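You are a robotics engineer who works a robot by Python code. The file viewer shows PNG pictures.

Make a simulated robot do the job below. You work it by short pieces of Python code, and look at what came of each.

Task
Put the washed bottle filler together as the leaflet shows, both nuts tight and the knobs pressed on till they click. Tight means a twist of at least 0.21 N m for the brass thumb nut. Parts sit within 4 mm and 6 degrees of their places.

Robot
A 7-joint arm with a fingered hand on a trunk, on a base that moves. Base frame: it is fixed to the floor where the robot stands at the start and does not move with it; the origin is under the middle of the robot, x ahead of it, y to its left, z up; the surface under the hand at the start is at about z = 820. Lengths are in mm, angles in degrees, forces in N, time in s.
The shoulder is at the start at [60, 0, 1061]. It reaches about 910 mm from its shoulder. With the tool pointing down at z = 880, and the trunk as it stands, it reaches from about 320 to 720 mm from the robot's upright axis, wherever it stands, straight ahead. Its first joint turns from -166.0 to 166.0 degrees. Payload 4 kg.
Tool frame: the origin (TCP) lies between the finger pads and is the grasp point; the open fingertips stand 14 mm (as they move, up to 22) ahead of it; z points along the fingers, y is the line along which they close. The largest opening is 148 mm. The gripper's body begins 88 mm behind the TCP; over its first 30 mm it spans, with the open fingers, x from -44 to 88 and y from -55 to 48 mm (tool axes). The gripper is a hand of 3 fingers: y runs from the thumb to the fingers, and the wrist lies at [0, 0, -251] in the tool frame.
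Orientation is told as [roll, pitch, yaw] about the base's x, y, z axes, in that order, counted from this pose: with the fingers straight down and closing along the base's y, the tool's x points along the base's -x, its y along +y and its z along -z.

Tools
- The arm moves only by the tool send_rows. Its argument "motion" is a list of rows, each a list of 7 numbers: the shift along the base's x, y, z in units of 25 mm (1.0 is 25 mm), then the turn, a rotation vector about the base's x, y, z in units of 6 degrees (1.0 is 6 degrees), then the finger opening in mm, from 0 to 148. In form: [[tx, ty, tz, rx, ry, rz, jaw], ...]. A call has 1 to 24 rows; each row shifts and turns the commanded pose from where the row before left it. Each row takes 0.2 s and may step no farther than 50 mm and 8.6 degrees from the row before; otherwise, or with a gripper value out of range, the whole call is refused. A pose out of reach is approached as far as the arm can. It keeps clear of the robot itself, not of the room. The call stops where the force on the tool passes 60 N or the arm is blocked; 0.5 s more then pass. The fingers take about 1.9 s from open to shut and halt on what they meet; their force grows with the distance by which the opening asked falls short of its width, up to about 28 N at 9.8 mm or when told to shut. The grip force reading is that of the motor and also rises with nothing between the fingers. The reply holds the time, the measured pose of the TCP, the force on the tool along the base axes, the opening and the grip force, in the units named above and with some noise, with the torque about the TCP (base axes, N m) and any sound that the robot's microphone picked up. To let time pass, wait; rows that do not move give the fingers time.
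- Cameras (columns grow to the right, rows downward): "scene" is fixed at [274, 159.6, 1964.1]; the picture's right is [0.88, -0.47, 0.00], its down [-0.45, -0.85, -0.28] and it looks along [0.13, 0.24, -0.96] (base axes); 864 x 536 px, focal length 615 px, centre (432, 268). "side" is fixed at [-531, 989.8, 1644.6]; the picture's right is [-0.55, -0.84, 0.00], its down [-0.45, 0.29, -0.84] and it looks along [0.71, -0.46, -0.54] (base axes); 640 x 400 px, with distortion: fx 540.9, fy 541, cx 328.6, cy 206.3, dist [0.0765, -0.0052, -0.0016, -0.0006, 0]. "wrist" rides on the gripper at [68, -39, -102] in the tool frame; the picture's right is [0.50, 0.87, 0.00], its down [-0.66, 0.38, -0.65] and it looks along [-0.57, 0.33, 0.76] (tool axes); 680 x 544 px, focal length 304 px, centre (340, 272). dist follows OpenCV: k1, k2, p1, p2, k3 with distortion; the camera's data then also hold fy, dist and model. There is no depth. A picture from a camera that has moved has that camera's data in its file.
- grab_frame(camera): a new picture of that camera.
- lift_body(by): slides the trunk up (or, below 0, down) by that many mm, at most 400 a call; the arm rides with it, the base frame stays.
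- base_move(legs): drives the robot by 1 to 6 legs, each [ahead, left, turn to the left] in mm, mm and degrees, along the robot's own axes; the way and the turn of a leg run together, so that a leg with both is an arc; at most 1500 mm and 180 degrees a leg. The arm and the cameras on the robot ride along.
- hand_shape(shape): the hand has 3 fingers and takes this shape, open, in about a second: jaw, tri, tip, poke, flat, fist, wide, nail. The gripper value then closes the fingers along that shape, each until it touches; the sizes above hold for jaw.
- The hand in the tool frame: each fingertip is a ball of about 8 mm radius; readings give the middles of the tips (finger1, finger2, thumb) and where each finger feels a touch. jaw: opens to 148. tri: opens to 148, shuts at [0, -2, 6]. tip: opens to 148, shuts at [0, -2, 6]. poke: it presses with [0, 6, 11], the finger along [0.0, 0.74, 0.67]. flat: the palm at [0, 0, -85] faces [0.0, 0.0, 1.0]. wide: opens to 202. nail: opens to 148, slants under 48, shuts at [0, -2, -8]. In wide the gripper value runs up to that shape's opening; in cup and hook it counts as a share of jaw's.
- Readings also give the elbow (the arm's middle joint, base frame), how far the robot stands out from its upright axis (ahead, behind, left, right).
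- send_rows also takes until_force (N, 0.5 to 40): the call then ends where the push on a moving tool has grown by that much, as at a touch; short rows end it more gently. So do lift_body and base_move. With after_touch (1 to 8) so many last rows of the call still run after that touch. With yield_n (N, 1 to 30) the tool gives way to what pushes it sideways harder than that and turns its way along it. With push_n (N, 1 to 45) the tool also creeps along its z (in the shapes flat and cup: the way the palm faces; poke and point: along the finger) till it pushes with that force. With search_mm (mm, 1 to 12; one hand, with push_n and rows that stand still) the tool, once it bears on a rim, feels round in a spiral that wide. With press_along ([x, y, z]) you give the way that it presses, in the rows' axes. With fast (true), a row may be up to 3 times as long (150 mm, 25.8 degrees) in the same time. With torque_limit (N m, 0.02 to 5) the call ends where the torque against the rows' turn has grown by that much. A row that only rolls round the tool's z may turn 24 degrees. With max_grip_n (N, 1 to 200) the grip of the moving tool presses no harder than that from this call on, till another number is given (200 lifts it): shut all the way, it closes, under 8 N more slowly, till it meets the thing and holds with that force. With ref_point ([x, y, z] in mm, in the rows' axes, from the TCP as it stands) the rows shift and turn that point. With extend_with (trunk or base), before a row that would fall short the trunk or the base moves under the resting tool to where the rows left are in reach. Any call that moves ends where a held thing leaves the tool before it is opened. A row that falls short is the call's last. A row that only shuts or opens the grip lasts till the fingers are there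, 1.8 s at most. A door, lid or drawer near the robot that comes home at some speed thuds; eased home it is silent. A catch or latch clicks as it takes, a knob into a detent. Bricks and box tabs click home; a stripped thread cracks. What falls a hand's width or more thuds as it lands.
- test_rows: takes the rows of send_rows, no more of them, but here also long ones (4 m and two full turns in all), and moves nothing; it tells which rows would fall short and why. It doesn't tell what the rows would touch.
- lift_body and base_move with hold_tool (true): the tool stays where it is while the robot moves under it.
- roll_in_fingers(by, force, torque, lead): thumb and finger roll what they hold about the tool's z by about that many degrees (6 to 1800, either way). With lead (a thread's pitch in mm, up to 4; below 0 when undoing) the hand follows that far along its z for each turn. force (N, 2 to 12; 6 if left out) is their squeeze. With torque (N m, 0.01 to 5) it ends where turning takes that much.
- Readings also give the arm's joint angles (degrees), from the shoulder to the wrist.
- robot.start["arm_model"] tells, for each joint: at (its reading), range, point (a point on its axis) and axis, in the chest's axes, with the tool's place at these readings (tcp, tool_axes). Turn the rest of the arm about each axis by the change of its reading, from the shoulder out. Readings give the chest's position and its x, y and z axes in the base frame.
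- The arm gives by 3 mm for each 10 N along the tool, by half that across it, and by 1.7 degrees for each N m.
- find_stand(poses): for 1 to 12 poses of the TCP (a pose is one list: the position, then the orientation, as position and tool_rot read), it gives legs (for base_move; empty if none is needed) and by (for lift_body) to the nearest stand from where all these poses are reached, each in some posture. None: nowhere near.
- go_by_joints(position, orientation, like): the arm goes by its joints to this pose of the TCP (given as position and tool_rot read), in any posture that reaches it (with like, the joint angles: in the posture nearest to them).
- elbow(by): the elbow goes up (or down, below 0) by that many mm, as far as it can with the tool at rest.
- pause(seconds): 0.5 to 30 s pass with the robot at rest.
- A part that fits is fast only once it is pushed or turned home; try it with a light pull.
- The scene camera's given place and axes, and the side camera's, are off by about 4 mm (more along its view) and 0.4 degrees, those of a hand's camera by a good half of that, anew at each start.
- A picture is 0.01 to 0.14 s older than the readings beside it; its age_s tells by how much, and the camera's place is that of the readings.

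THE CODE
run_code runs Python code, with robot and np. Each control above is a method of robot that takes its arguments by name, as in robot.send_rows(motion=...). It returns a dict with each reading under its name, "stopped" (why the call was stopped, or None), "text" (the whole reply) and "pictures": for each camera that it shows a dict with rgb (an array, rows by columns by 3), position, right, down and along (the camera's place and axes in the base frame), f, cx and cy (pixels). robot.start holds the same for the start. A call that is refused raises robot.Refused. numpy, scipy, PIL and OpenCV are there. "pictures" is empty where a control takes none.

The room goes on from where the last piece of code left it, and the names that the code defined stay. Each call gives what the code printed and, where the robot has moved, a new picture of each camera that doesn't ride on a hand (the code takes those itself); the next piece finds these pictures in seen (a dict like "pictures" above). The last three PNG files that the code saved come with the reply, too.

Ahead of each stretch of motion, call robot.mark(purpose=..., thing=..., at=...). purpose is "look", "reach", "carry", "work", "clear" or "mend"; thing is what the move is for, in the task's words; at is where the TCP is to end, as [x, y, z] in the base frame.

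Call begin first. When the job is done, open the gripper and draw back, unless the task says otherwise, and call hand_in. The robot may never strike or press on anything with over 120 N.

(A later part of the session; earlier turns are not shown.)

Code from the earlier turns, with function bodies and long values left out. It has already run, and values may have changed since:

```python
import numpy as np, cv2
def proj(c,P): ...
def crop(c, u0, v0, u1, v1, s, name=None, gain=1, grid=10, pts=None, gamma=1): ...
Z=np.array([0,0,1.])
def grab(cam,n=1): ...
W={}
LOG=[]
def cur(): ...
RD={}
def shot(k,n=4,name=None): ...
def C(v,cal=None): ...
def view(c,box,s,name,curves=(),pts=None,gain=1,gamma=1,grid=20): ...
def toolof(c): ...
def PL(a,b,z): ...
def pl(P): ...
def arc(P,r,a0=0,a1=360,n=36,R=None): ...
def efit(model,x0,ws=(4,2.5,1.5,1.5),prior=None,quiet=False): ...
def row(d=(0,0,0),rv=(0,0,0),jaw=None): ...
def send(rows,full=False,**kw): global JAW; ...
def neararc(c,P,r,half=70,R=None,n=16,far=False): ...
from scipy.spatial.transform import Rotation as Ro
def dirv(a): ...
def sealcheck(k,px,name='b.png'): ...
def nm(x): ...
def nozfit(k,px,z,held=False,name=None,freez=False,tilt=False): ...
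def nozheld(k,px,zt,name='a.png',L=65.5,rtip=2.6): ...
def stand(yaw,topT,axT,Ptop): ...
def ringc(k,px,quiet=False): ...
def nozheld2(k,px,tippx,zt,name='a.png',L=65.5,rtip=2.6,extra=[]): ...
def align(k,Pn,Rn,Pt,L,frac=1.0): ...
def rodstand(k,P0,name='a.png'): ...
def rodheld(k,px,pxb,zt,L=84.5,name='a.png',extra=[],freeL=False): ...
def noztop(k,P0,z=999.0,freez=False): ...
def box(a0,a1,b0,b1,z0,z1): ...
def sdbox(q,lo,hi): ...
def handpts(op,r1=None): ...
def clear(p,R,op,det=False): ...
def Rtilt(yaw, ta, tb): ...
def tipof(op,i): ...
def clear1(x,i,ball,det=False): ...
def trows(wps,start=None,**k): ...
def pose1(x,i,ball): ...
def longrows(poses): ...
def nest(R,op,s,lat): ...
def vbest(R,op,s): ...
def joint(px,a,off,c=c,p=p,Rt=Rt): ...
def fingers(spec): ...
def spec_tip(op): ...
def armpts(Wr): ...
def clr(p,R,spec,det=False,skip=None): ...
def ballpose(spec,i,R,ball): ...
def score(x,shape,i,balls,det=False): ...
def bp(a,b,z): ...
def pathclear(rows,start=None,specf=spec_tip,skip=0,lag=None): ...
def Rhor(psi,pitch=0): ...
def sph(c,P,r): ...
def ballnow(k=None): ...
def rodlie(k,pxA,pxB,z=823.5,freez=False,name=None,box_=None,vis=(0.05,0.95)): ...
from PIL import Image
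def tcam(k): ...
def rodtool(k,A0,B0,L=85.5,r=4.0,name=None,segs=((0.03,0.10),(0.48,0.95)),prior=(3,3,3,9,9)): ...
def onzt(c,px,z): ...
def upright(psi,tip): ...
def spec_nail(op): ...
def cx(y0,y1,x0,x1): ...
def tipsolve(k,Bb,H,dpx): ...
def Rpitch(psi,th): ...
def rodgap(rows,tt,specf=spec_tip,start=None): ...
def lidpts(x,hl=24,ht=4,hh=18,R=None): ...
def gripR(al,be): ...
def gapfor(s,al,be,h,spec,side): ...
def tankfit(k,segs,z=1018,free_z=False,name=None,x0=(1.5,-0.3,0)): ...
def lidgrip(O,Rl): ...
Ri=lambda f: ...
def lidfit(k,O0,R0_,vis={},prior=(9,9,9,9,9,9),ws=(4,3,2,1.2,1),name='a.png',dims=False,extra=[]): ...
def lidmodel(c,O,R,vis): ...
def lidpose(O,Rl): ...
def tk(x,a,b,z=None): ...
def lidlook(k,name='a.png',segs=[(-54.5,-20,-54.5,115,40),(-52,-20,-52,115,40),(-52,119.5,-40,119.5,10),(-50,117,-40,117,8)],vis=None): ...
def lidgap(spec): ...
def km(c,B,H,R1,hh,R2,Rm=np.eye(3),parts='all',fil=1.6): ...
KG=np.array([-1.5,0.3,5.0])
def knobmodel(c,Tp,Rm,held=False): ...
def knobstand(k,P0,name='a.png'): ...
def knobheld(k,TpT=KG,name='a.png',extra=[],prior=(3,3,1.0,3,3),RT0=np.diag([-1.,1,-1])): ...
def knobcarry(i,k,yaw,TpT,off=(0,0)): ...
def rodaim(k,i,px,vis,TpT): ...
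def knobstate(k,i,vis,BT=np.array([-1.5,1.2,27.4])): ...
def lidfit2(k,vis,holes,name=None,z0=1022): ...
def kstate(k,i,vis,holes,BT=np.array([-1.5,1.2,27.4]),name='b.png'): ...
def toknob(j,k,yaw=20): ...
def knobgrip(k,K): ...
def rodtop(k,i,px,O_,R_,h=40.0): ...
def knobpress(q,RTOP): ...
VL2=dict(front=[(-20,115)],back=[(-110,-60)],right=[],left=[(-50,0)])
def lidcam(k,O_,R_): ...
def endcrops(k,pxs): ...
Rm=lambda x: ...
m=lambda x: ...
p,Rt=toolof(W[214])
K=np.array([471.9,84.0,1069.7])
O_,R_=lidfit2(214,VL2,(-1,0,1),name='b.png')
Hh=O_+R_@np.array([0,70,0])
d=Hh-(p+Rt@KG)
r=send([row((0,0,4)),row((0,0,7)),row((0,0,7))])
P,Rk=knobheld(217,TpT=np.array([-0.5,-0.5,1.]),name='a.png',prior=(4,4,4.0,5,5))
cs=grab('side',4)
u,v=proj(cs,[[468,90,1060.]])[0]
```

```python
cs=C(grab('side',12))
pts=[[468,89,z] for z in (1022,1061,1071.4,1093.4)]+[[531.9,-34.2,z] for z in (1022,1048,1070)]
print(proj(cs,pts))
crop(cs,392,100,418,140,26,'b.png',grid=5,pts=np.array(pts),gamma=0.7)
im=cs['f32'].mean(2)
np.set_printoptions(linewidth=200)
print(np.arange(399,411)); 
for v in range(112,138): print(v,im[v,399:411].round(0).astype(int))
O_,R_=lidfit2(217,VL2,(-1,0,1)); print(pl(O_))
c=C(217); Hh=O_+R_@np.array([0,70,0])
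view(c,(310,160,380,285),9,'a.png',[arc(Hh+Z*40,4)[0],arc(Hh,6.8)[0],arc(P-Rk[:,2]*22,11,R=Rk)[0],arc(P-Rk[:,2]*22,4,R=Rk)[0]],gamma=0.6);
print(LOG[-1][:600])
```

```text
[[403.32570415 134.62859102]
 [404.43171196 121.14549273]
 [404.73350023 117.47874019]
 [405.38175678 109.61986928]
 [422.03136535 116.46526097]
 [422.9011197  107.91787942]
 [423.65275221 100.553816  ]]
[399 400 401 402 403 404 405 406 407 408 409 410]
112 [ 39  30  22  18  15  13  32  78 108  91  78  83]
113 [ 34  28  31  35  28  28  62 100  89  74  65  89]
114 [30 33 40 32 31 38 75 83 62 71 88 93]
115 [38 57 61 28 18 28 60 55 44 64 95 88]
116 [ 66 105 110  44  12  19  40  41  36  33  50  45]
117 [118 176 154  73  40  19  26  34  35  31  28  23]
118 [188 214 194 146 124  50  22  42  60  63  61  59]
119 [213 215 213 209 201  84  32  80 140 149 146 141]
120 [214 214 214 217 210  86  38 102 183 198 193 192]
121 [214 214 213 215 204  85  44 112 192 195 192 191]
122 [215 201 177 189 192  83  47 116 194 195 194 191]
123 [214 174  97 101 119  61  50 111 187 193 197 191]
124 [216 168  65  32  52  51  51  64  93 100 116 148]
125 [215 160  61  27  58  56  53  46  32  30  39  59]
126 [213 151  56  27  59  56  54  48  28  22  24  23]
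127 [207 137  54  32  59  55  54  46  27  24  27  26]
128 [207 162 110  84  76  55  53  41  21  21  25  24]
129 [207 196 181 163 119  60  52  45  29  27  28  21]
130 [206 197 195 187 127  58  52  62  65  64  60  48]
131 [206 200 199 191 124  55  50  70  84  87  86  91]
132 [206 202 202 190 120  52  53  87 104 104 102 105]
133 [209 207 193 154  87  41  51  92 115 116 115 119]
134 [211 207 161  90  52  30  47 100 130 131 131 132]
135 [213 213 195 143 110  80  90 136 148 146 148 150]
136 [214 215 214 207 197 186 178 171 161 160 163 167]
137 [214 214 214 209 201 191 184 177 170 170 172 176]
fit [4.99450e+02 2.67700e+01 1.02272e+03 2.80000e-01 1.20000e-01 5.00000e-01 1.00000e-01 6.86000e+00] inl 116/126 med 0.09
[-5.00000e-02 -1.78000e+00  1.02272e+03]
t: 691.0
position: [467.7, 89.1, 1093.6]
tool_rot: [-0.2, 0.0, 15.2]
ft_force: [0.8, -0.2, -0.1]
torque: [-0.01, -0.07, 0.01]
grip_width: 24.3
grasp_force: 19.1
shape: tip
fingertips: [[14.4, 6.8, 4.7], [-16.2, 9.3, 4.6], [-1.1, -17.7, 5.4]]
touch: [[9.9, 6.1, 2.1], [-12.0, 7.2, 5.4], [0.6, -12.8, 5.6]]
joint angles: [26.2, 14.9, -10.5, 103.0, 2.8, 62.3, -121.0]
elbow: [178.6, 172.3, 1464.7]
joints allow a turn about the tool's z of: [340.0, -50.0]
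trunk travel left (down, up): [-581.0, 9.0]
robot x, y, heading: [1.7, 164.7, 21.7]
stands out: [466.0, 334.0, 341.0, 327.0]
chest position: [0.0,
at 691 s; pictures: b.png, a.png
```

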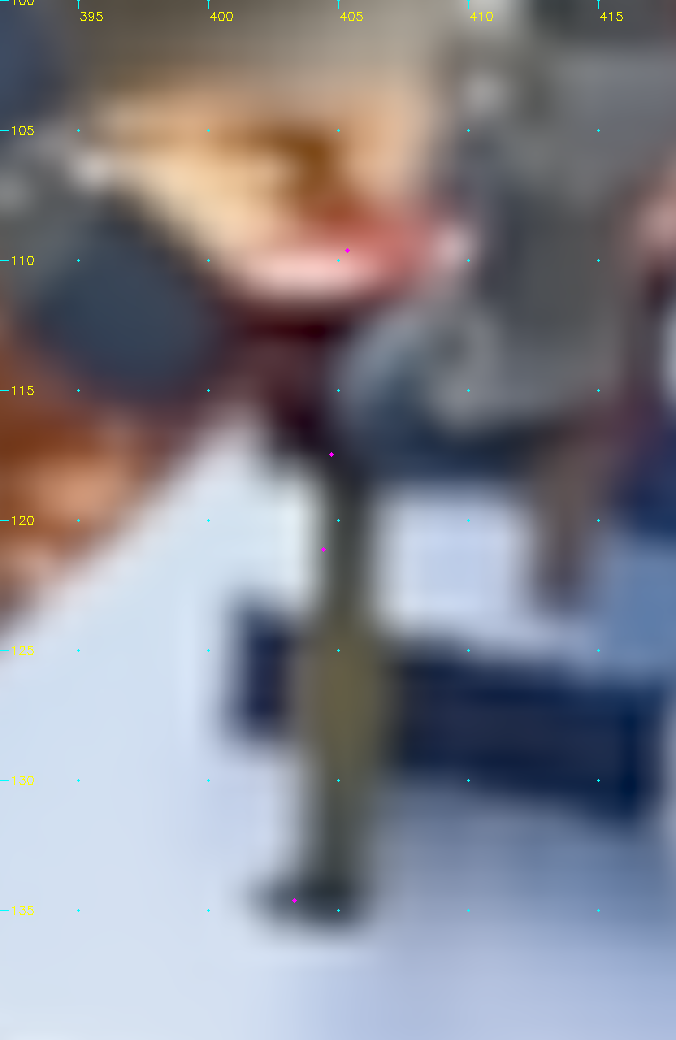

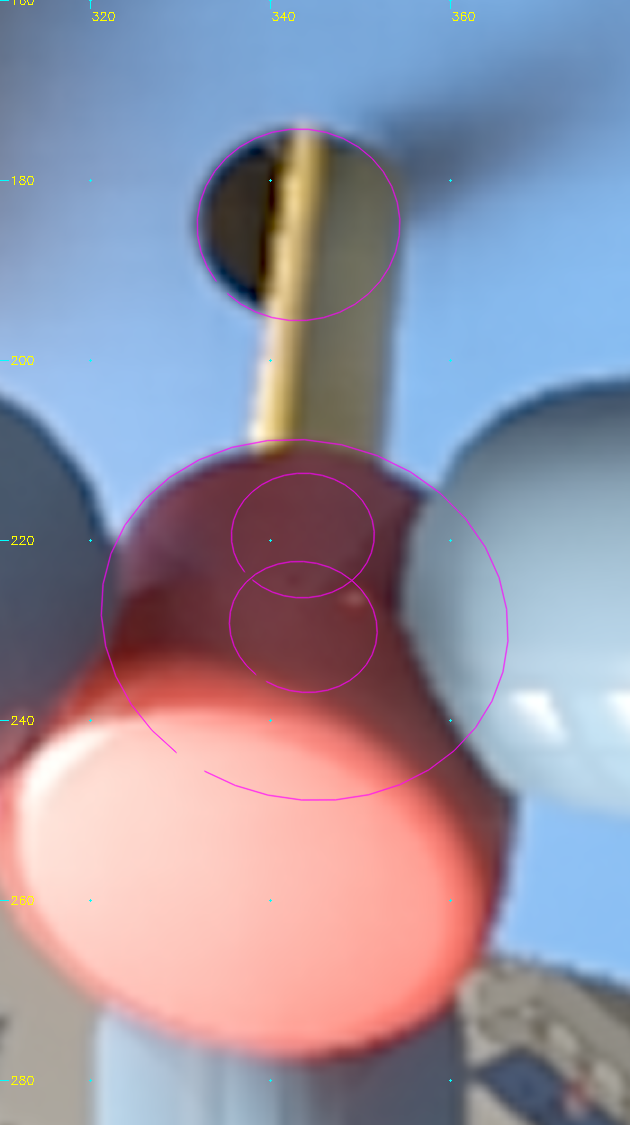

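```python
import re
for i,t in enumerate(LOG[-34:]):
    L=[l for l in t.split('\n') if not l.startswith(('joint','elbow','trunk','robot x','stands','chest','shape','fingertips','tool_rot'))]
    print(len(LOG)-34+i,' | '.join(L)[:420])
```

```text
1 t: 630.9 | position: [431.7, 352.3, 850.5] | ft_force: [0.6, 0.7, 0.1] | mean force: [-0.18, 0.16, 0.09] | torque: [0.02, 0.04, -0.01] | grip_width: 23.3 | grasp_force: 17.0 | touch: [[10.4, 7.0, 6.6], [-11.1, 7.2, 5.2], [-1.1, -12.0, 5.6]]
252 t: 634.7 | position: [532.0, -32.6, 1122.7] | ft_force: [0.4, 0.4, 0.7] | torque: [0.02, 0.0, -0.01] | grip_width: 23.5 | grasp_force: 17.1 | touch: [[10.2, 6.8, 5.4], [-11.6, 6.8, 5.1], [-1.1, -10.0, 5.6]]
253 t: 635.9 | position: [530.6, -35.6, 1093.4] | ft_force: [0.0, 0.2, 1.3] | torque: [0.02, 0.0, -0.03] | grip_width: 23.5 | grasp_force: 17.3 | touch: [[9.6, 6.5, 5.6], [-12.8, 7.0, 4.7], [-0.2, -11.2, 6.3]]
254 t: 637.4 | position: [528.7, -36.3, 1088.4] | ft_force: [-0.2, 0.1, 2.2] | torque: [0.03, -0.05, -0.01] | grip_width: 23.4 | grasp_force: 23.3 | touch: [[10.3, 6.7, 5.2], [-11.1, 6.8, 5.3], [-1.3, -11.9, 4.4]] | stopped in row 5: the force on the tool changed by as much as was asked; the commanded pose now lies on the row's line, as far along as the tool got
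255 t: 638.3 | position: [530.8, -33.3, 1090.3] | ft_force: [0.1, 0.4, 0.1] | torque: [0.01, 0.04, 0.04] | grip_width: 24.0 | grasp_force: 18.3 | touch: [[9.8, 6.1, 4.6], [-11.4, 6.9, 5.0], [-0.7, -12.6, 5.7]]
256 t: 640.5 | position: [531.5, -33.0, 1075.6] | ft_force: [-1.2, -0.2, 2.0] | torque: [0.03, 0.04, -0.01] | grip_width: 24.1 | grasp_force: 25.9 | touch: [[9.9, 6.5, 4.6], [-11.1, 6.6, 5.0], [-0.3, -11.4, 5.0]] | heard: snap | stopped in row 8: the force on the tool changed by as much as was asked; the commanded pose now lies on the row's line, as far along as the tool got
257 t: 642.1 | position: [531.2, -32.5, 1075.4] | ft_force: [0.0, -0.3, 3.4] | torque: [-0.05, 0.03, -0.01] | grip_width: 24.0 | grasp_force: 25.2 | touch: [[10.0, 6.6, 4.9], [-11.4, 6.9, 4.0], [-1.2, -11.6, 5.1]] | stopped in row 4: the force on the tool changed by as much as was asked; the commanded pose now lies on the row's line, as far along as the tool got
258 t: 643.2 | position: [531.9, -33.1, 1080.4] | ft_force: [-0.8, 0.1, -0.1] | torque: [0.02, -0.01, 0.02] | grip_width: 24.4 | grasp_force: 18.5 | touch: [[10.6, 7.1, 5.6], [-10.4, 6.8, 5.3], [-0.8, -11.1, 4.9]]
259 t: 645.2 | position: [532.8, -35.3, 1076.2] | ft_force: [-0.3, -0.1, 2.8] | torque: [0.0, 0.01, 0.02] | grip_width: 24.5 | grasp_force: 25.8 | touch: [[9.9, 7.3, 5.2], [-12.8, 6.8, 5.2], [-0.6, -11.3, 5.3]] | stopped in row 6: the force on the tool changed by as much as was asked; the commanded pose now lies on the row's line, as far along as the tool got
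260 t: 646.4 | position: [532.7, -34.8, 1076.6] | ft_force: [-0.3, -0.6, 0.7] | mean force: [0.16, -0.06, 1.41] | torque: [0.0, 0.01, -0.02] | grip_width: 40.6 | grasp_force: 0.0
261 t: 650.3 | position: [395.8, 441.7, 873.4] | ft_force: [0.6, 0.0, 0.5] | torque: [0.0, 0.04, 0.0] | grip_width: 43.2 | grasp_force: 0.1
262 t: 651.6 | position: [397.2, 440.6, 849.7] | ft_force: [0.0, 0.2, -1.0] | torque: [-0.05, -0.05, 0.01] | grip_width: 36.0 | grasp_force: 0.1
263 t: 652.9 | position: [397.4, 440.6, 849.8] | ft_force: [0.6, 0.0, 0.4] | mean force: [0.16, 0.25, 0.14] | torque: [-0.02, -0.02, -0.04] | grip_width: 20.7 | grasp_force: 11.6 | touch: [[10.6, 6.3, 6.5], [-12.1, 6.9, 6.4], [0.1, -12.0, 6.3]]
264 t: 656.8 | position: [500.1, 28.3, 1120.4] | ft_force: [-0.1, -1.1, -0.2] | torque: [0.03, 0.0, 0.0] | grip_width: 21.1 | grasp_force: 13.1 | touch: [[10.6, 6.2, 5.4], [-12.8, 6.4, 6.1], [-0.1, -11.8, 5.5]]
265 t: 657.9 | position: [501.8, 25.5, 1091.4] | ft_force: [0.5, 0.0, -0.1] | torque: [0.03, 0.02, 0.02] | grip_width: 21.1 | grasp_force: 12.9 | touch: [[10.7, 6.0, 6.2], [-11.1, 6.9, 7.1], [-0.6, -12.4, 5.8]]
266 t: 660.4 | position: [498.5, 27.1, 1075.8] | ft_force: [1.3, 0.1, 2.3] | torque: [-0.01, -0.04, -0.02] | grip_width: 21.7 | grasp_force: 21.1 | touch: [[10.8, 5.6, 5.6], [-11.9, 7.4, 6.4], [0.5, -12.1, 5.9]] | heard: snap | stopped in row 10: the force on the tool changed by as much as was asked; the commanded pose now lies on the row's line, as far along as the tool got
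267 t: 661.9 | position: [498.8, 27.8, 1074.8] | ft_force: [-0.8, -0.2, 0.0] | mean force: [-0.08, -0.2, 1.59] | torque: [-0.02, -0.01, 0.02] | grip_width: 40.3 | grasp_force: 0.1
268 t: 665.7 | position: [406.3, 496.1, 874.6] | ft_force: [0.5, 0.1, 0.8] | torque: [0.0, -0.03, -0.01] | grip_width: 41.7 | grasp_force: 0.1
269 t: 667.0 | position: [405.8, 495.3, 848.9] | ft_force: [-0.6, -0.5, 0.9] | torque: [-0.01, -0.03, 0.01] | grip_width: 36.1 | grasp_force: 0.1
270 t: 668.3 | position: [405.9, 495.3, 849.0] | ft_force: [-0.5, 0.0, 0.6] | mean force: [0.07, -0.04, -0.11] | torque: [0.03, 0.01, 0.06] | grip_width: 20.9 | grasp_force: 17.6 | touch: [[11.4, 8.4, 5.9], [-11.8, 7.7, 5.2], [0.9, -10.6, 6.6]]
271 t: 672.1 | position: [466.4, 88.5, 1121.7] | ft_force: [0.0, -0.6, 0.8] | torque: [-0.03, -0.01, 0.01] | grip_width: 20.7 | grasp_force: 17.3 | touch: [[11.0, 7.7, 6.0], [-12.3, 7.2, 6.2], [1.1, -10.3, 6.6]]
272 t: 673.2 | position: [467.1, 86.6, 1089.7] | ft_force: [-1.0, 0.0, -0.9] | torque: [0.0, -0.03, 0.0] | grip_width: 20.8 | grasp_force: 16.6 | touch: [[11.0, 7.7, 6.0], [-12.2, 8.5, 6.3], [-0.5, -10.1, 5.5]]
273 t: 674.8 | position: [468.7, 85.6, 1086.8] | ft_force: [0.6, 0.2, 3.5] | torque: [-0.02, 0.03, 0.01] | grip_width: 21.0 | grasp_force: 17.7 | touch: [[10.8, 8.1, 6.4], [-10.9, 8.5, 6.1], [0.2, -10.2, 6.5]] | stopped in row 5: the force on the tool changed by as much as was asked; the commanded pose now lies on the row's line, as far along as the tool got
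274 t: 675.4 | position: [467.3, 85.9, 1088.3] | ft_force: [-0.2, 0.1, 0.1] | torque: [0.01, 0.01, -0.05] | grip_width: 21.0 | grasp_force: 17.5 | touch: [[11.1, 7.6, 6.2], [-11.4, 8.3, 5.4], [-0.8, -10.2, 5.8]]
275 t: 678.1 | position: [468.9, 86.6, 1074.5] | ft_force: [-0.2, -0.7, 3.4] | torque: [0.04, -0.02, -0.01] | grip_width: 20.8 | grasp_force: 16.6 | touch: [[11.4, 7.8, 6.5], [-11.6, 8.9, 6.0], [0.2, -10.3, 5.7]] | stopped in row 10: the force on the tool changed by as much as was asked; the commanded pose now lies on the row's line, as far along as the tool got
276 t: 679.9 | position: [468.7, 86.1, 1074.1] | ft_force: [-0.3, 0.9, 5.2] | torque: [0.02, -0.02, 0.03] | grip_width: 21.6 | grasp_force: 17.8 | touch: [[11.1, 8.5, 5.9], [-12.9, 7.9, 5.4], [0.2, -9.5, 6.4]] | stopped in row 7: the force on the tool changed by as much as was asked; the commanded pose now lies on the row's line, as far along as the tool got
277 t: 681.5 | position: [469.1, 85.9, 1093.0] | ft_force: [0.6, -0.3, -0.5] | torque: [-0.02, 0.0, 0.0] | grip_width: 21.6 | grasp_force: 19.0 | touch: [[11.7, 8.6, 6.1], [-12.5, 7.5, 5.7], [0.3, -9.5, 5.6]]
278 t: 684.3 | position: [467.3, 87.3, 1074.6] | ft_force: [0.2, -0.4, 3.9] | torque: [0.03, 0.01, 0.01] | grip_width: 22.1 | grasp_force: 19.8 | touch: [[11.0, 7.7, 6.6], [-12.2, 7.8, 6.2], [0.3, -8.9, 6.1]] | stopped in row 11: the force on the tool changed by as much as was asked; the commanded pose now lies on the row's line, as far along as the tool got
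279 t: 686.0 | position: [469.0, 84.7, 1055.9] | ft_force: [1.9, -6.2, 3.7] | mean force: [0.84, -2.01, 11.55] | torque: [0.01, -0.01, -0.04] | grip_width: 12.2 | grasp_force: 6.7
280 t: 687.5 | position: [466.9, 90.9, 1054.5] | ft_force: [-2.1, 2.6, 0.5] | torque: [-0.03, 0.0, 0.04] | grip_width: 44.8 | grasp_force: 0.1 | touch: [-, -, [-5.2, -33.7, 10.9]]
281 t: 688.6 | position: [465.7, 90.6, 1074.2] | ft_force: [0.3, -0.1, 0.5] | torque: [-0.01, 0.0, 0.01] | grip_width: 45.1 | grasp_force: 0.1
282 t: 689.9 | position: [469.0, 88.3, 1075.8] | ft_force: [0.9, 0.0, 0.9] | torque: [-0.02, -0.07, 0.04] | grip_width: 24.7 | grasp_force: 19.1 | touch: [[10.0, 6.3, 3.0], [-10.9, 6.8, 5.3], [-0.3, -13.2, 4.6]]
283 t: 691.0 | position: [467.7, 89.1, 1093.6] | ft_force: [0.8, -0.2, -0.1] | torque: [-0.01, -0.07, 0.01] | grip_width: 24.3 | grasp_force: 19.1 | touch: [[9.9, 6.1, 2.1], [-12.0, 7.2, 5.4], [0.6, -12.8, 5.6]]
at 691 s; pictures: none, as the robot has not moved
```

```python
rs=[robot.grab_frame(camera='side') for i in range(14)]
print([k for k in rs[0].keys()])
if 'torque' in rs[0]:
    print(np.mean([r['torque'] for r in rs],0),np.mean([r['ft_force'] for r in rs],0),np.std([r['torque'] for r in rs],0),rs[0]['t'],rs[-1]['t'])
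for k in range(200,218):
    if k in W: p,Rt=toolof(W[k]); print(k,p.round(1),RD[k]['t'],RD[k]['tool_rot'])
```

```text
['stopped', 'text', 'taken', 'pictures']
200 [ 497.8   27.1 1076.5] 660.4 [0.0, 0.1, 14.9]
201 [404.1 495.6 874.8] 665.7 [0.2, -0.4, 20.0]
202 [404.9 496.3 850.3] 668.3 [0.2, -0.4, 20.0]
203 [ 465.4   88.  1122.7] 672.1 [-0.2, 0.3, 15.2]
204 [ 465.9   87.1 1090.3] 673.2 [-0.2, 0.3, 15.2]
205 [ 467.9   84.9 1086. ] 674.8 [-0.2, 0.3, 15.2]
206 [ 467.1   84.1 1087.8] 675.4 [-0.3, 0.3, 15.2]
207 [ 467.    86.6 1075.1] 678.1 [-0.2, 0.3, 15.2]
208 [ 466.9   87.7 1075. ] 679.9 [-0.3, -0.1, 15.2]
209 [ 466.3   86.8 1091.8] 681.5 [-0.3, -0.1, 15.2]
210 [ 466.6   86.  1075.5] 684.3 [-0.3, -0.1, 15.2]
211 [ 467.7   84.7 1056.2] 686.0 [-0.3, -0.1, 15.1]
212 [ 464.1   90.2 1054.4] 687.5 [-0.3, -0.1, 15.2]
213 [ 464.1   90.2 1054.4] 687.5 [-0.3, -0.1, 15.2]
214 [ 464.2   90.4 1074.3] 688.6 [-0.3, -0.1, 15.2]
215 [ 468.4   88.6 1075.2] 689.9 [-0.3, -0.2, 15.2]
216 [ 468.4   88.6 1075.2] 689.9 [-0.3, -0.2, 15.2]
217 [ 467.5   88.1 1094. ] 691.0 [-0.2, 0.0, 15.2]
at 691 s; pictures: none, as the robot has not moved
```

```python
print(rs[0]['text'])
a=crop(C(209),300,150,500,290,5,None,grid=20,gamma=0.7); b=crop(C(217),300,150,500,290,5,None,grid=20,gamma=0.7)
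Image.fromarray(np.vstack([a,b])).save('a.png')
for k in (203,204,207,209,210,215,217):
    O1,R1=lidfit2(k,VL2,(-1,0,1)); c=C(k)
    N0=PL(0,160,985); 
    # nut: far/near rim fit
    m=lambda x:[(c,arc([x[0],x[1],985+x[3]],x[2],0,360,40))]
    print(k,'lid',pl(O1),'nut px',proj(c,[N0])[0], 'rel px',proj(c,[O1+R1@np.array([-1.5,160.3,-37])])[0])
```

```text
taken
fit [ 4.99510e+02  2.88000e+01  1.02279e+03  1.00000e-01 -2.30000e-01  3.70000e-01  1.80000e-01  6.79000e+00] inl 125/126 med 0.07
203 lid [ 9.30000e-01 -0.00000e+00  1.02279e+03] nut px [444.84789712 185.82817667] rel px [446.286576   184.74000757]
fit [ 4.99600e+02  2.99900e+01  1.02205e+03 -1.00000e-01  1.90000e-01  3.30000e-01  3.00000e-01  6.84000e+00] inl 126/126 med 0.07
204 lid [1.55000e+00 1.02000e+00 1.02205e+03] nut px [456.91159538 204.97871314] rel px [459.16593805 204.34721429]
fit [4.98470e+02 2.83400e+01 1.02195e+03 2.00000e-02 3.00000e-02 3.70000e-01 3.00000e-01 6.88000e+00] inl 125/126 med 0.08
207 lid [-2.00000e-01  6.00000e-02  1.02195e+03] nut px [465.27210275 214.47411246] rel px [467.92461455 211.41294087]
fit [ 4.98650e+02  2.93200e+01  1.02192e+03  1.40000e-01 -0.00000e+00  4.50000e-01  2.90000e-01  6.85000e+00] inl 126/126 med 0.08
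209 lid [4.00000e-01 8.50000e-01 1.02192e+03] nut px [457.80591439 203.49520105] rel px [461.01128207 201.47009832]
fit [ 4.99520e+02  2.84900e+01  1.02281e+03 -1.00000e-01  1.00000e-02  3.80000e-01  3.10000e-01  6.89000e+00] inl 122/126 med 0.08
210 lid [ 8.00000e-01 -2.80000e-01  1.02281e+03] nut px [465.7398239  214.67454386] rel px [467.36892355 212.94987278]
fit [5.00330e+02 2.64600e+01 1.02201e+03 2.00000e-02 1.00000e-02 2.90000e-01 2.90000e-01 6.88000e+00] inl 123/126 med 0.08
215 lid [ 5.90000e-01 -2.45000e+00  1.02201e+03] nut px [466.34570013 210.91868422] rel px [465.0977453  208.06291383]
fit [4.99450e+02 2.67700e+01 1.02272e+03 2.80000e-01 1.20000e-01 5.00000e-01 1.00000e-01 6.86000e+00] inl 116/126 med 0.09
217 lid [-5.00000e-02 -1.78000e+00  1.02272e+03] nut px [457.11306233 199.78831354] rel px [458.36412955 196.86629614]
at 691 s; pictures: a.png
```

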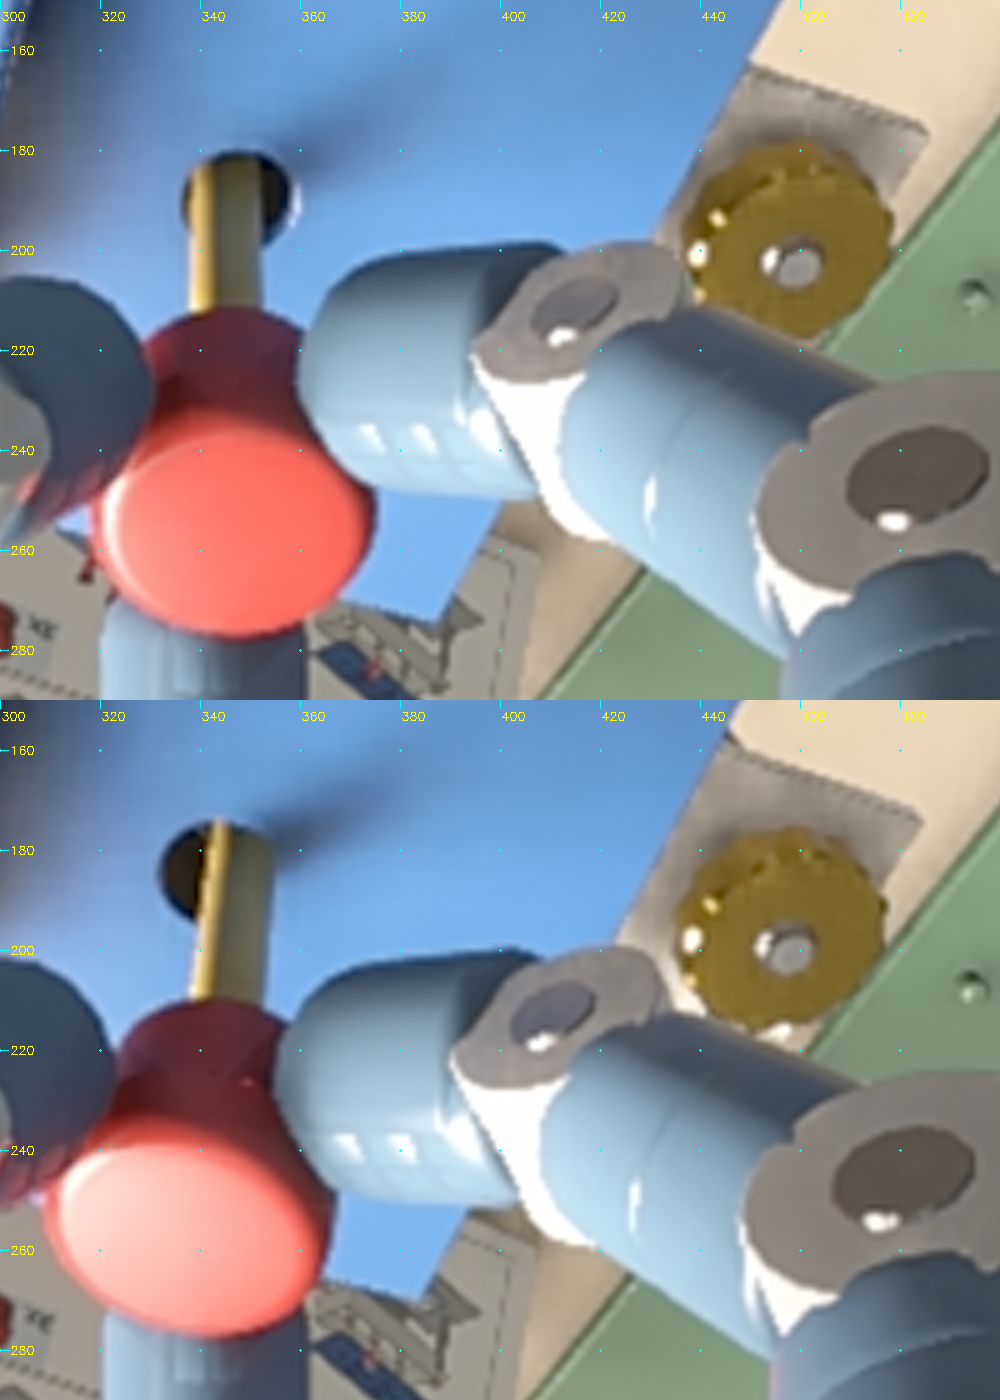

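```python
def knobheld2(k,TpT,axT=(0,0,1),name='a.png',prior=(3,3,2.0,6,6),extra=[]):
    c=tcam(k); a0=-np.array(axT,float); a0/=np.linalg.norm(a0)
    def pose(x):
        ax=Ro.from_rotvec(np.radians([x[3],x[4],0])).apply(a0); e1=np.cross([0,1,0],ax); e1/=np.linalg.norm(e1); return np.array(x[:3]),np.array([e1,np.cross(ax,e1),ax]).T
    def m(x):
        Tp,Rm=pose(x); ax=Rm[:,2]; B=Tp-22*ax
        return [neararc(c,B+ax*0.4,10.95,48,Rm,22),neararc(c,Tp-ax*0.8,12.5,95,Rm,36,far=True)]+extra_fn(c,Tp,Rm)
    x=efit(m,[*TpT,0,0],ws=(3,2,1.2,1),prior=list(prior)); Tp,Rm=pose(x)
    if name: view(c,(295,165,385,290),8,name,[q[1][0] for q in m(x)]+[arc(Tp-Rm[:,2]*.8,12.5,0,360,36,Rm)[0]],gamma=0.7)
    print('top',Tp.round(2),'axis',(-Rm[:,2]).round(3),'bottom',(Tp-22*Rm[:,2]).round(2)); return Tp,Rm
extra_fn=lambda c,Tp,Rm: []
for k in (209,210,215,217):
    Tp,Rm=knobheld2(k,np.array([-1,0,3.]),name='a.png' if k==217 else 'b.png' if k==209 else None)
```

```text
fit [ 1.98  0.71  0.64 -5.91 -7.77] inl 46/58 med 0.12
top [1.98 0.71 0.64] axis [-0.135  0.103  0.986] bottom [-1.    2.97 22.32]
fit [-3.1   3.65  4.76 -1.22  2.02] inl 56/58 med 0.10
top [-3.1   3.65  4.76] axis [0.035 0.021 0.999] bottom [-2.32  4.12 26.74]
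fit [-1.42 -1.31  1.52 -6.35  1.59] inl 58/58 med 0.11
top [-1.42 -1.31  1.52] axis [0.028 0.111 0.993] bottom [-0.81  1.13 23.38]
fit [ 0.33 -0.8   0.71 -4.49 -3.06] inl 45/58 med 0.13
top [ 0.33 -0.8   0.71] axis [-0.053  0.078  0.996] bottom [-0.85  0.92 22.61]
at 691 s; pictures: b.png, a.png
```

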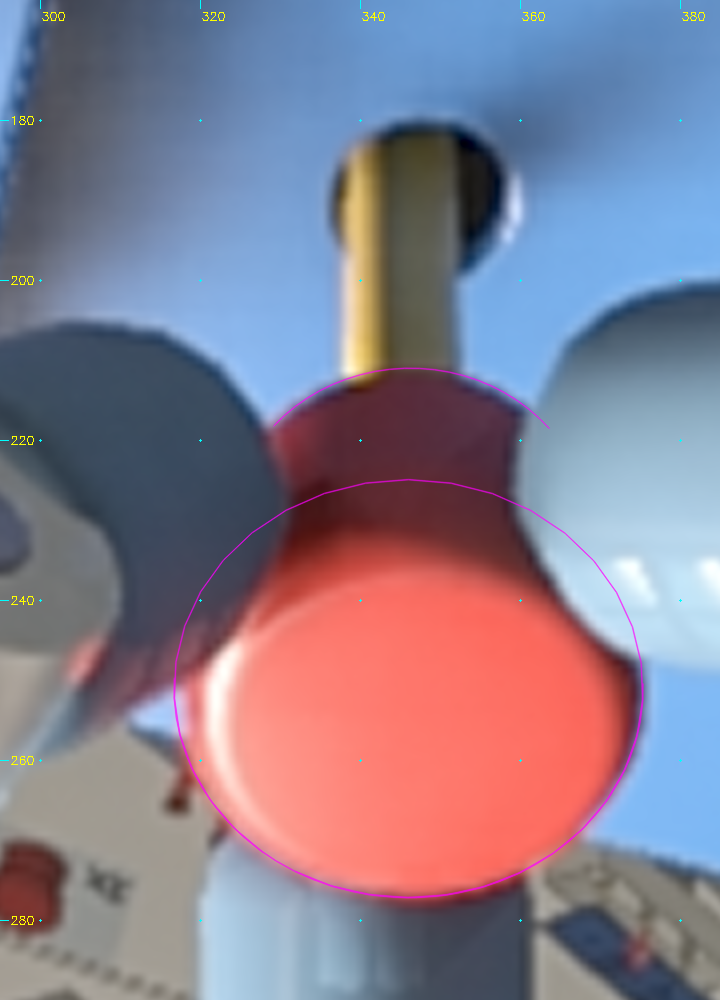

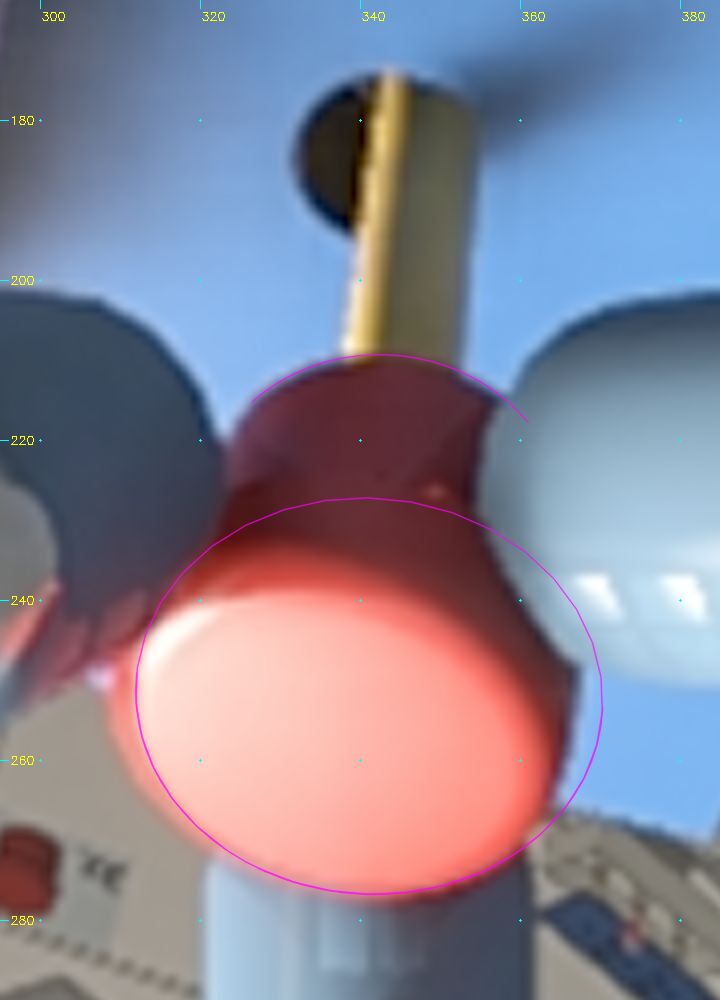

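```python
p,Rt=cur(); BT3=np.array([-0.8,1.0,23.4]); ref=Rt@BT3
rv=8*dirv(225); d=2.0*dirv(130)-Z*12
robot.mark(purpose='mend',thing='knob',at=[float(x) for x in p+d+3.2*dirv(135)])
rows=[row(d*np.array([.4,.4,.15]),rv*0.15),row(d*np.array([.3,.3,.3]),rv*0.2),row(d*np.array([.3,.3,.3]),rv*0.3),row(d*np.array([0,0,.25]),rv*0.35)]
r=send(rows,ref_point=[float(x) for x in ref],until_force=5); print(r.get('heard'))
shot(218,name='w.png')
cs=C(grab('side',10)); im=cs['f32'].mean(2)
crop(cs,392,100,418,140,26,'b.png',grid=5,gamma=0.7)
crop(C(218),295,160,385,290,8,'a.png',grid=20,gamma=0.7);
```

```text
t 692.3 stop None pos [464.3, 91.3, 1079.9] uv [ 464.7  -89.3 1079.9] rot [-7.3, -3.7, 15.4] F [0.4, -0.1, -0.2] M [0.02, -0.07, -0.03] w 24.2 g 18.2
    {'touch': [[8.7, 5.9, 1.5], [-12.4, 5.9, 5.8], [0.1, -13.1, 5.1]], "joints allow a turn about the tool's z of": [340.0, -60.0]}
None
at 692 s; pictures: scene, side, w.png, b.png, a.png
```

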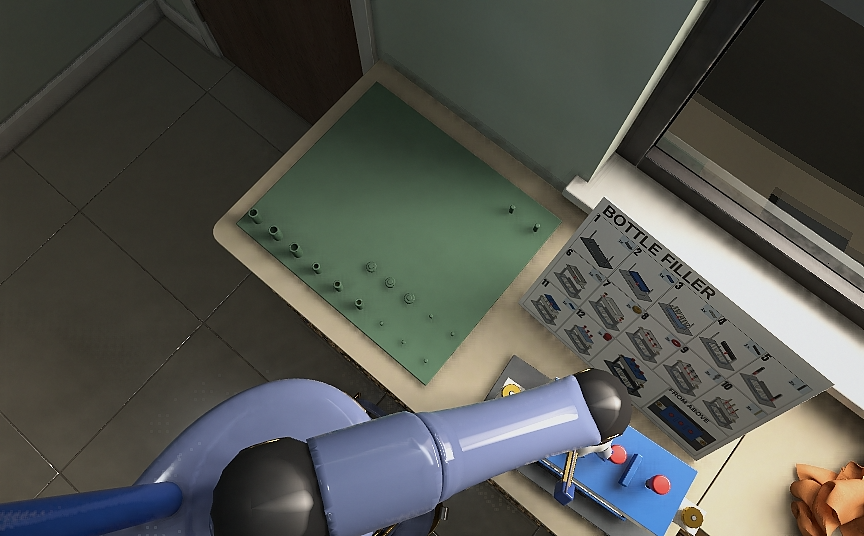

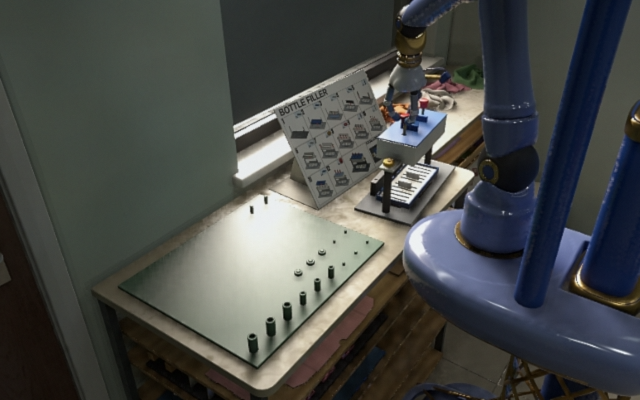

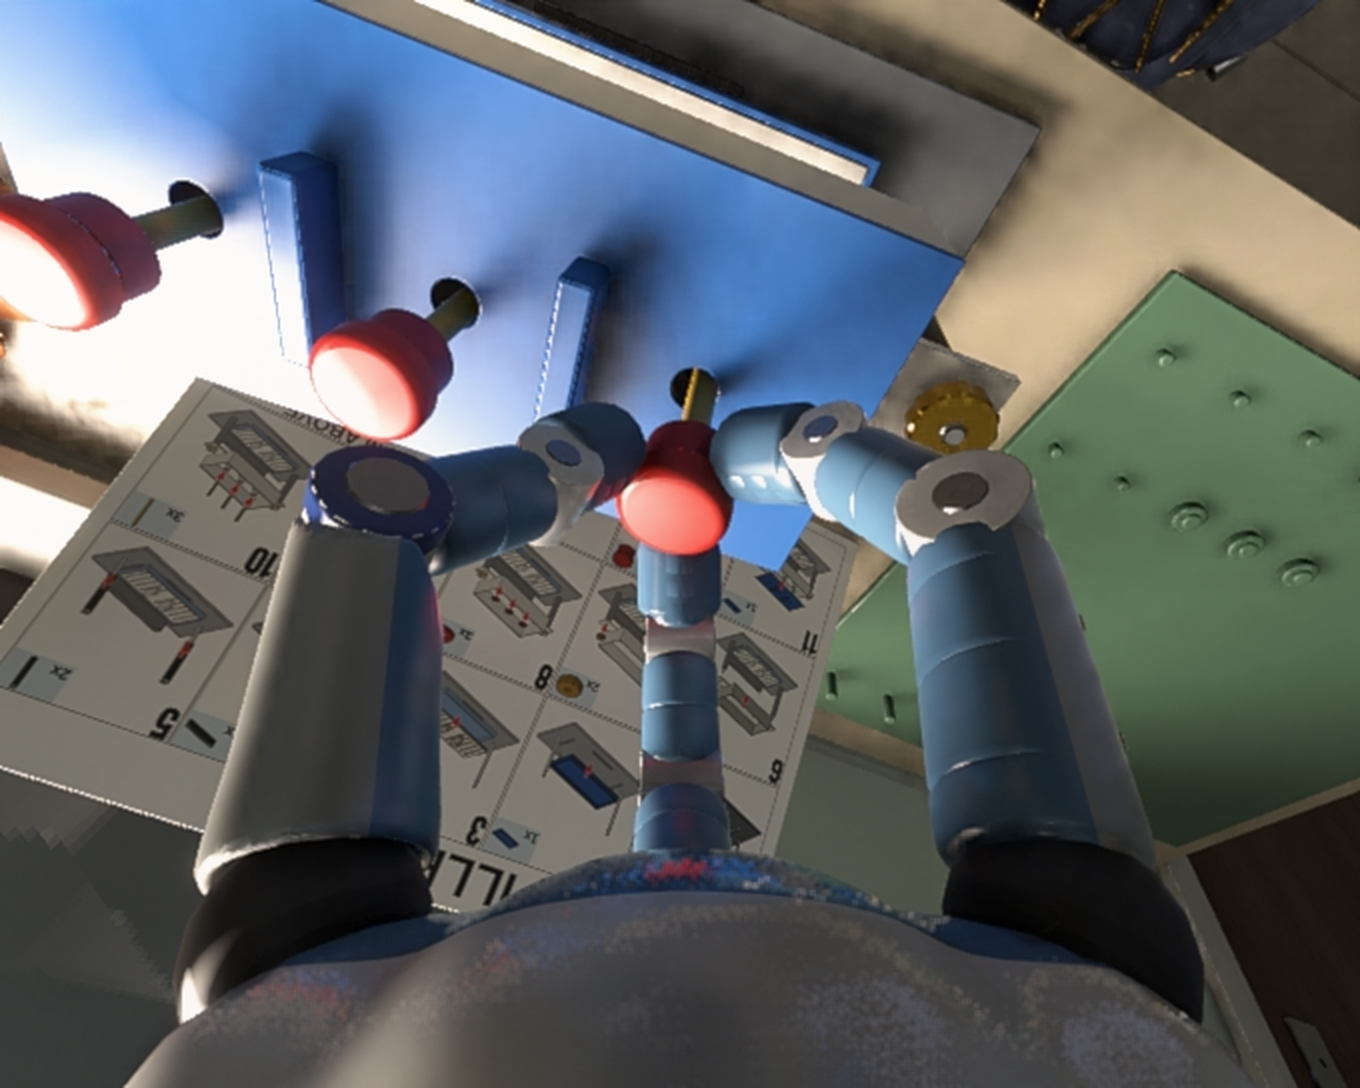

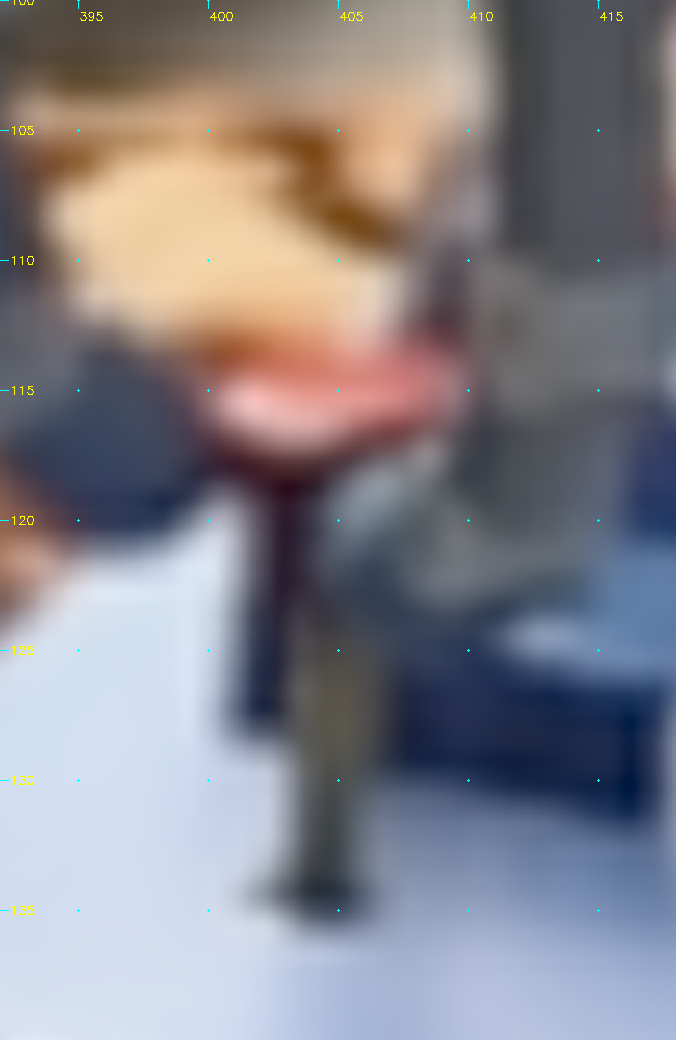

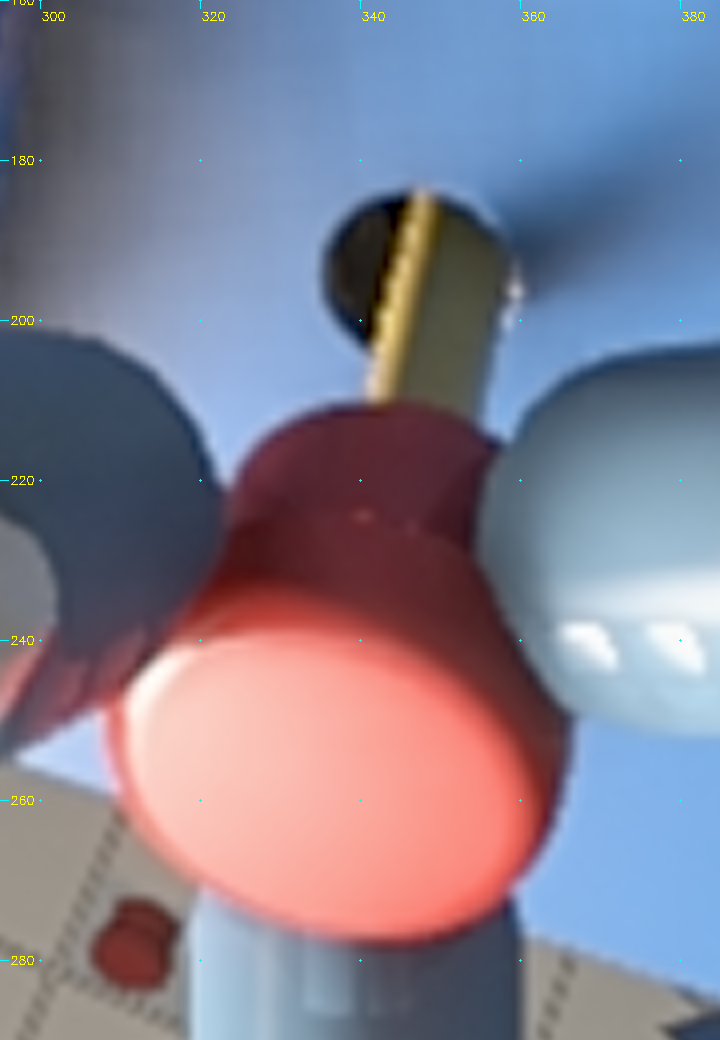

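```python
robot.mark(purpose='mend',thing='knob',at=[464.5,91.5,1070])
r=send([row((0,0.3,-3)),row((0,0.3,-3))]+[row((0,0,-2))]*4,until_force=8); print(r.get('heard'))
shot(219,name='w.png')
crop(C(219),295,160,385,290,8,'a.png',grid=20,gamma=0.7);
```

```text
t 694.2 stop stopped in row 6: the force on the tool changed by as much as was asked; the commanded pose now lies on the row's line, as far along as the tool got pos [465.9, 91.9, 1072.4] uv [ 466.4  -89.3 1072.4] rot [-7.3, -3.8, 15.4] F [0.4, 0.5, 2.1] M [-0.01, -0.04, 0.0] w 24.8 g 27.6
    {'touch': [[9.1, 4.7, 2.8], [-12.4, 5.8, 5.3], [-0.4, -13.1, 4.8]], "joints allow a turn about the tool's z of": [340.0, -60.0], 'stopped in row 6': "the force on the tool changed by as much as was asked; the commanded pose now lies on the row's line, as far along as the tool got"}
None
at 694 s; pictures: scene, side, w.png, a.png
```

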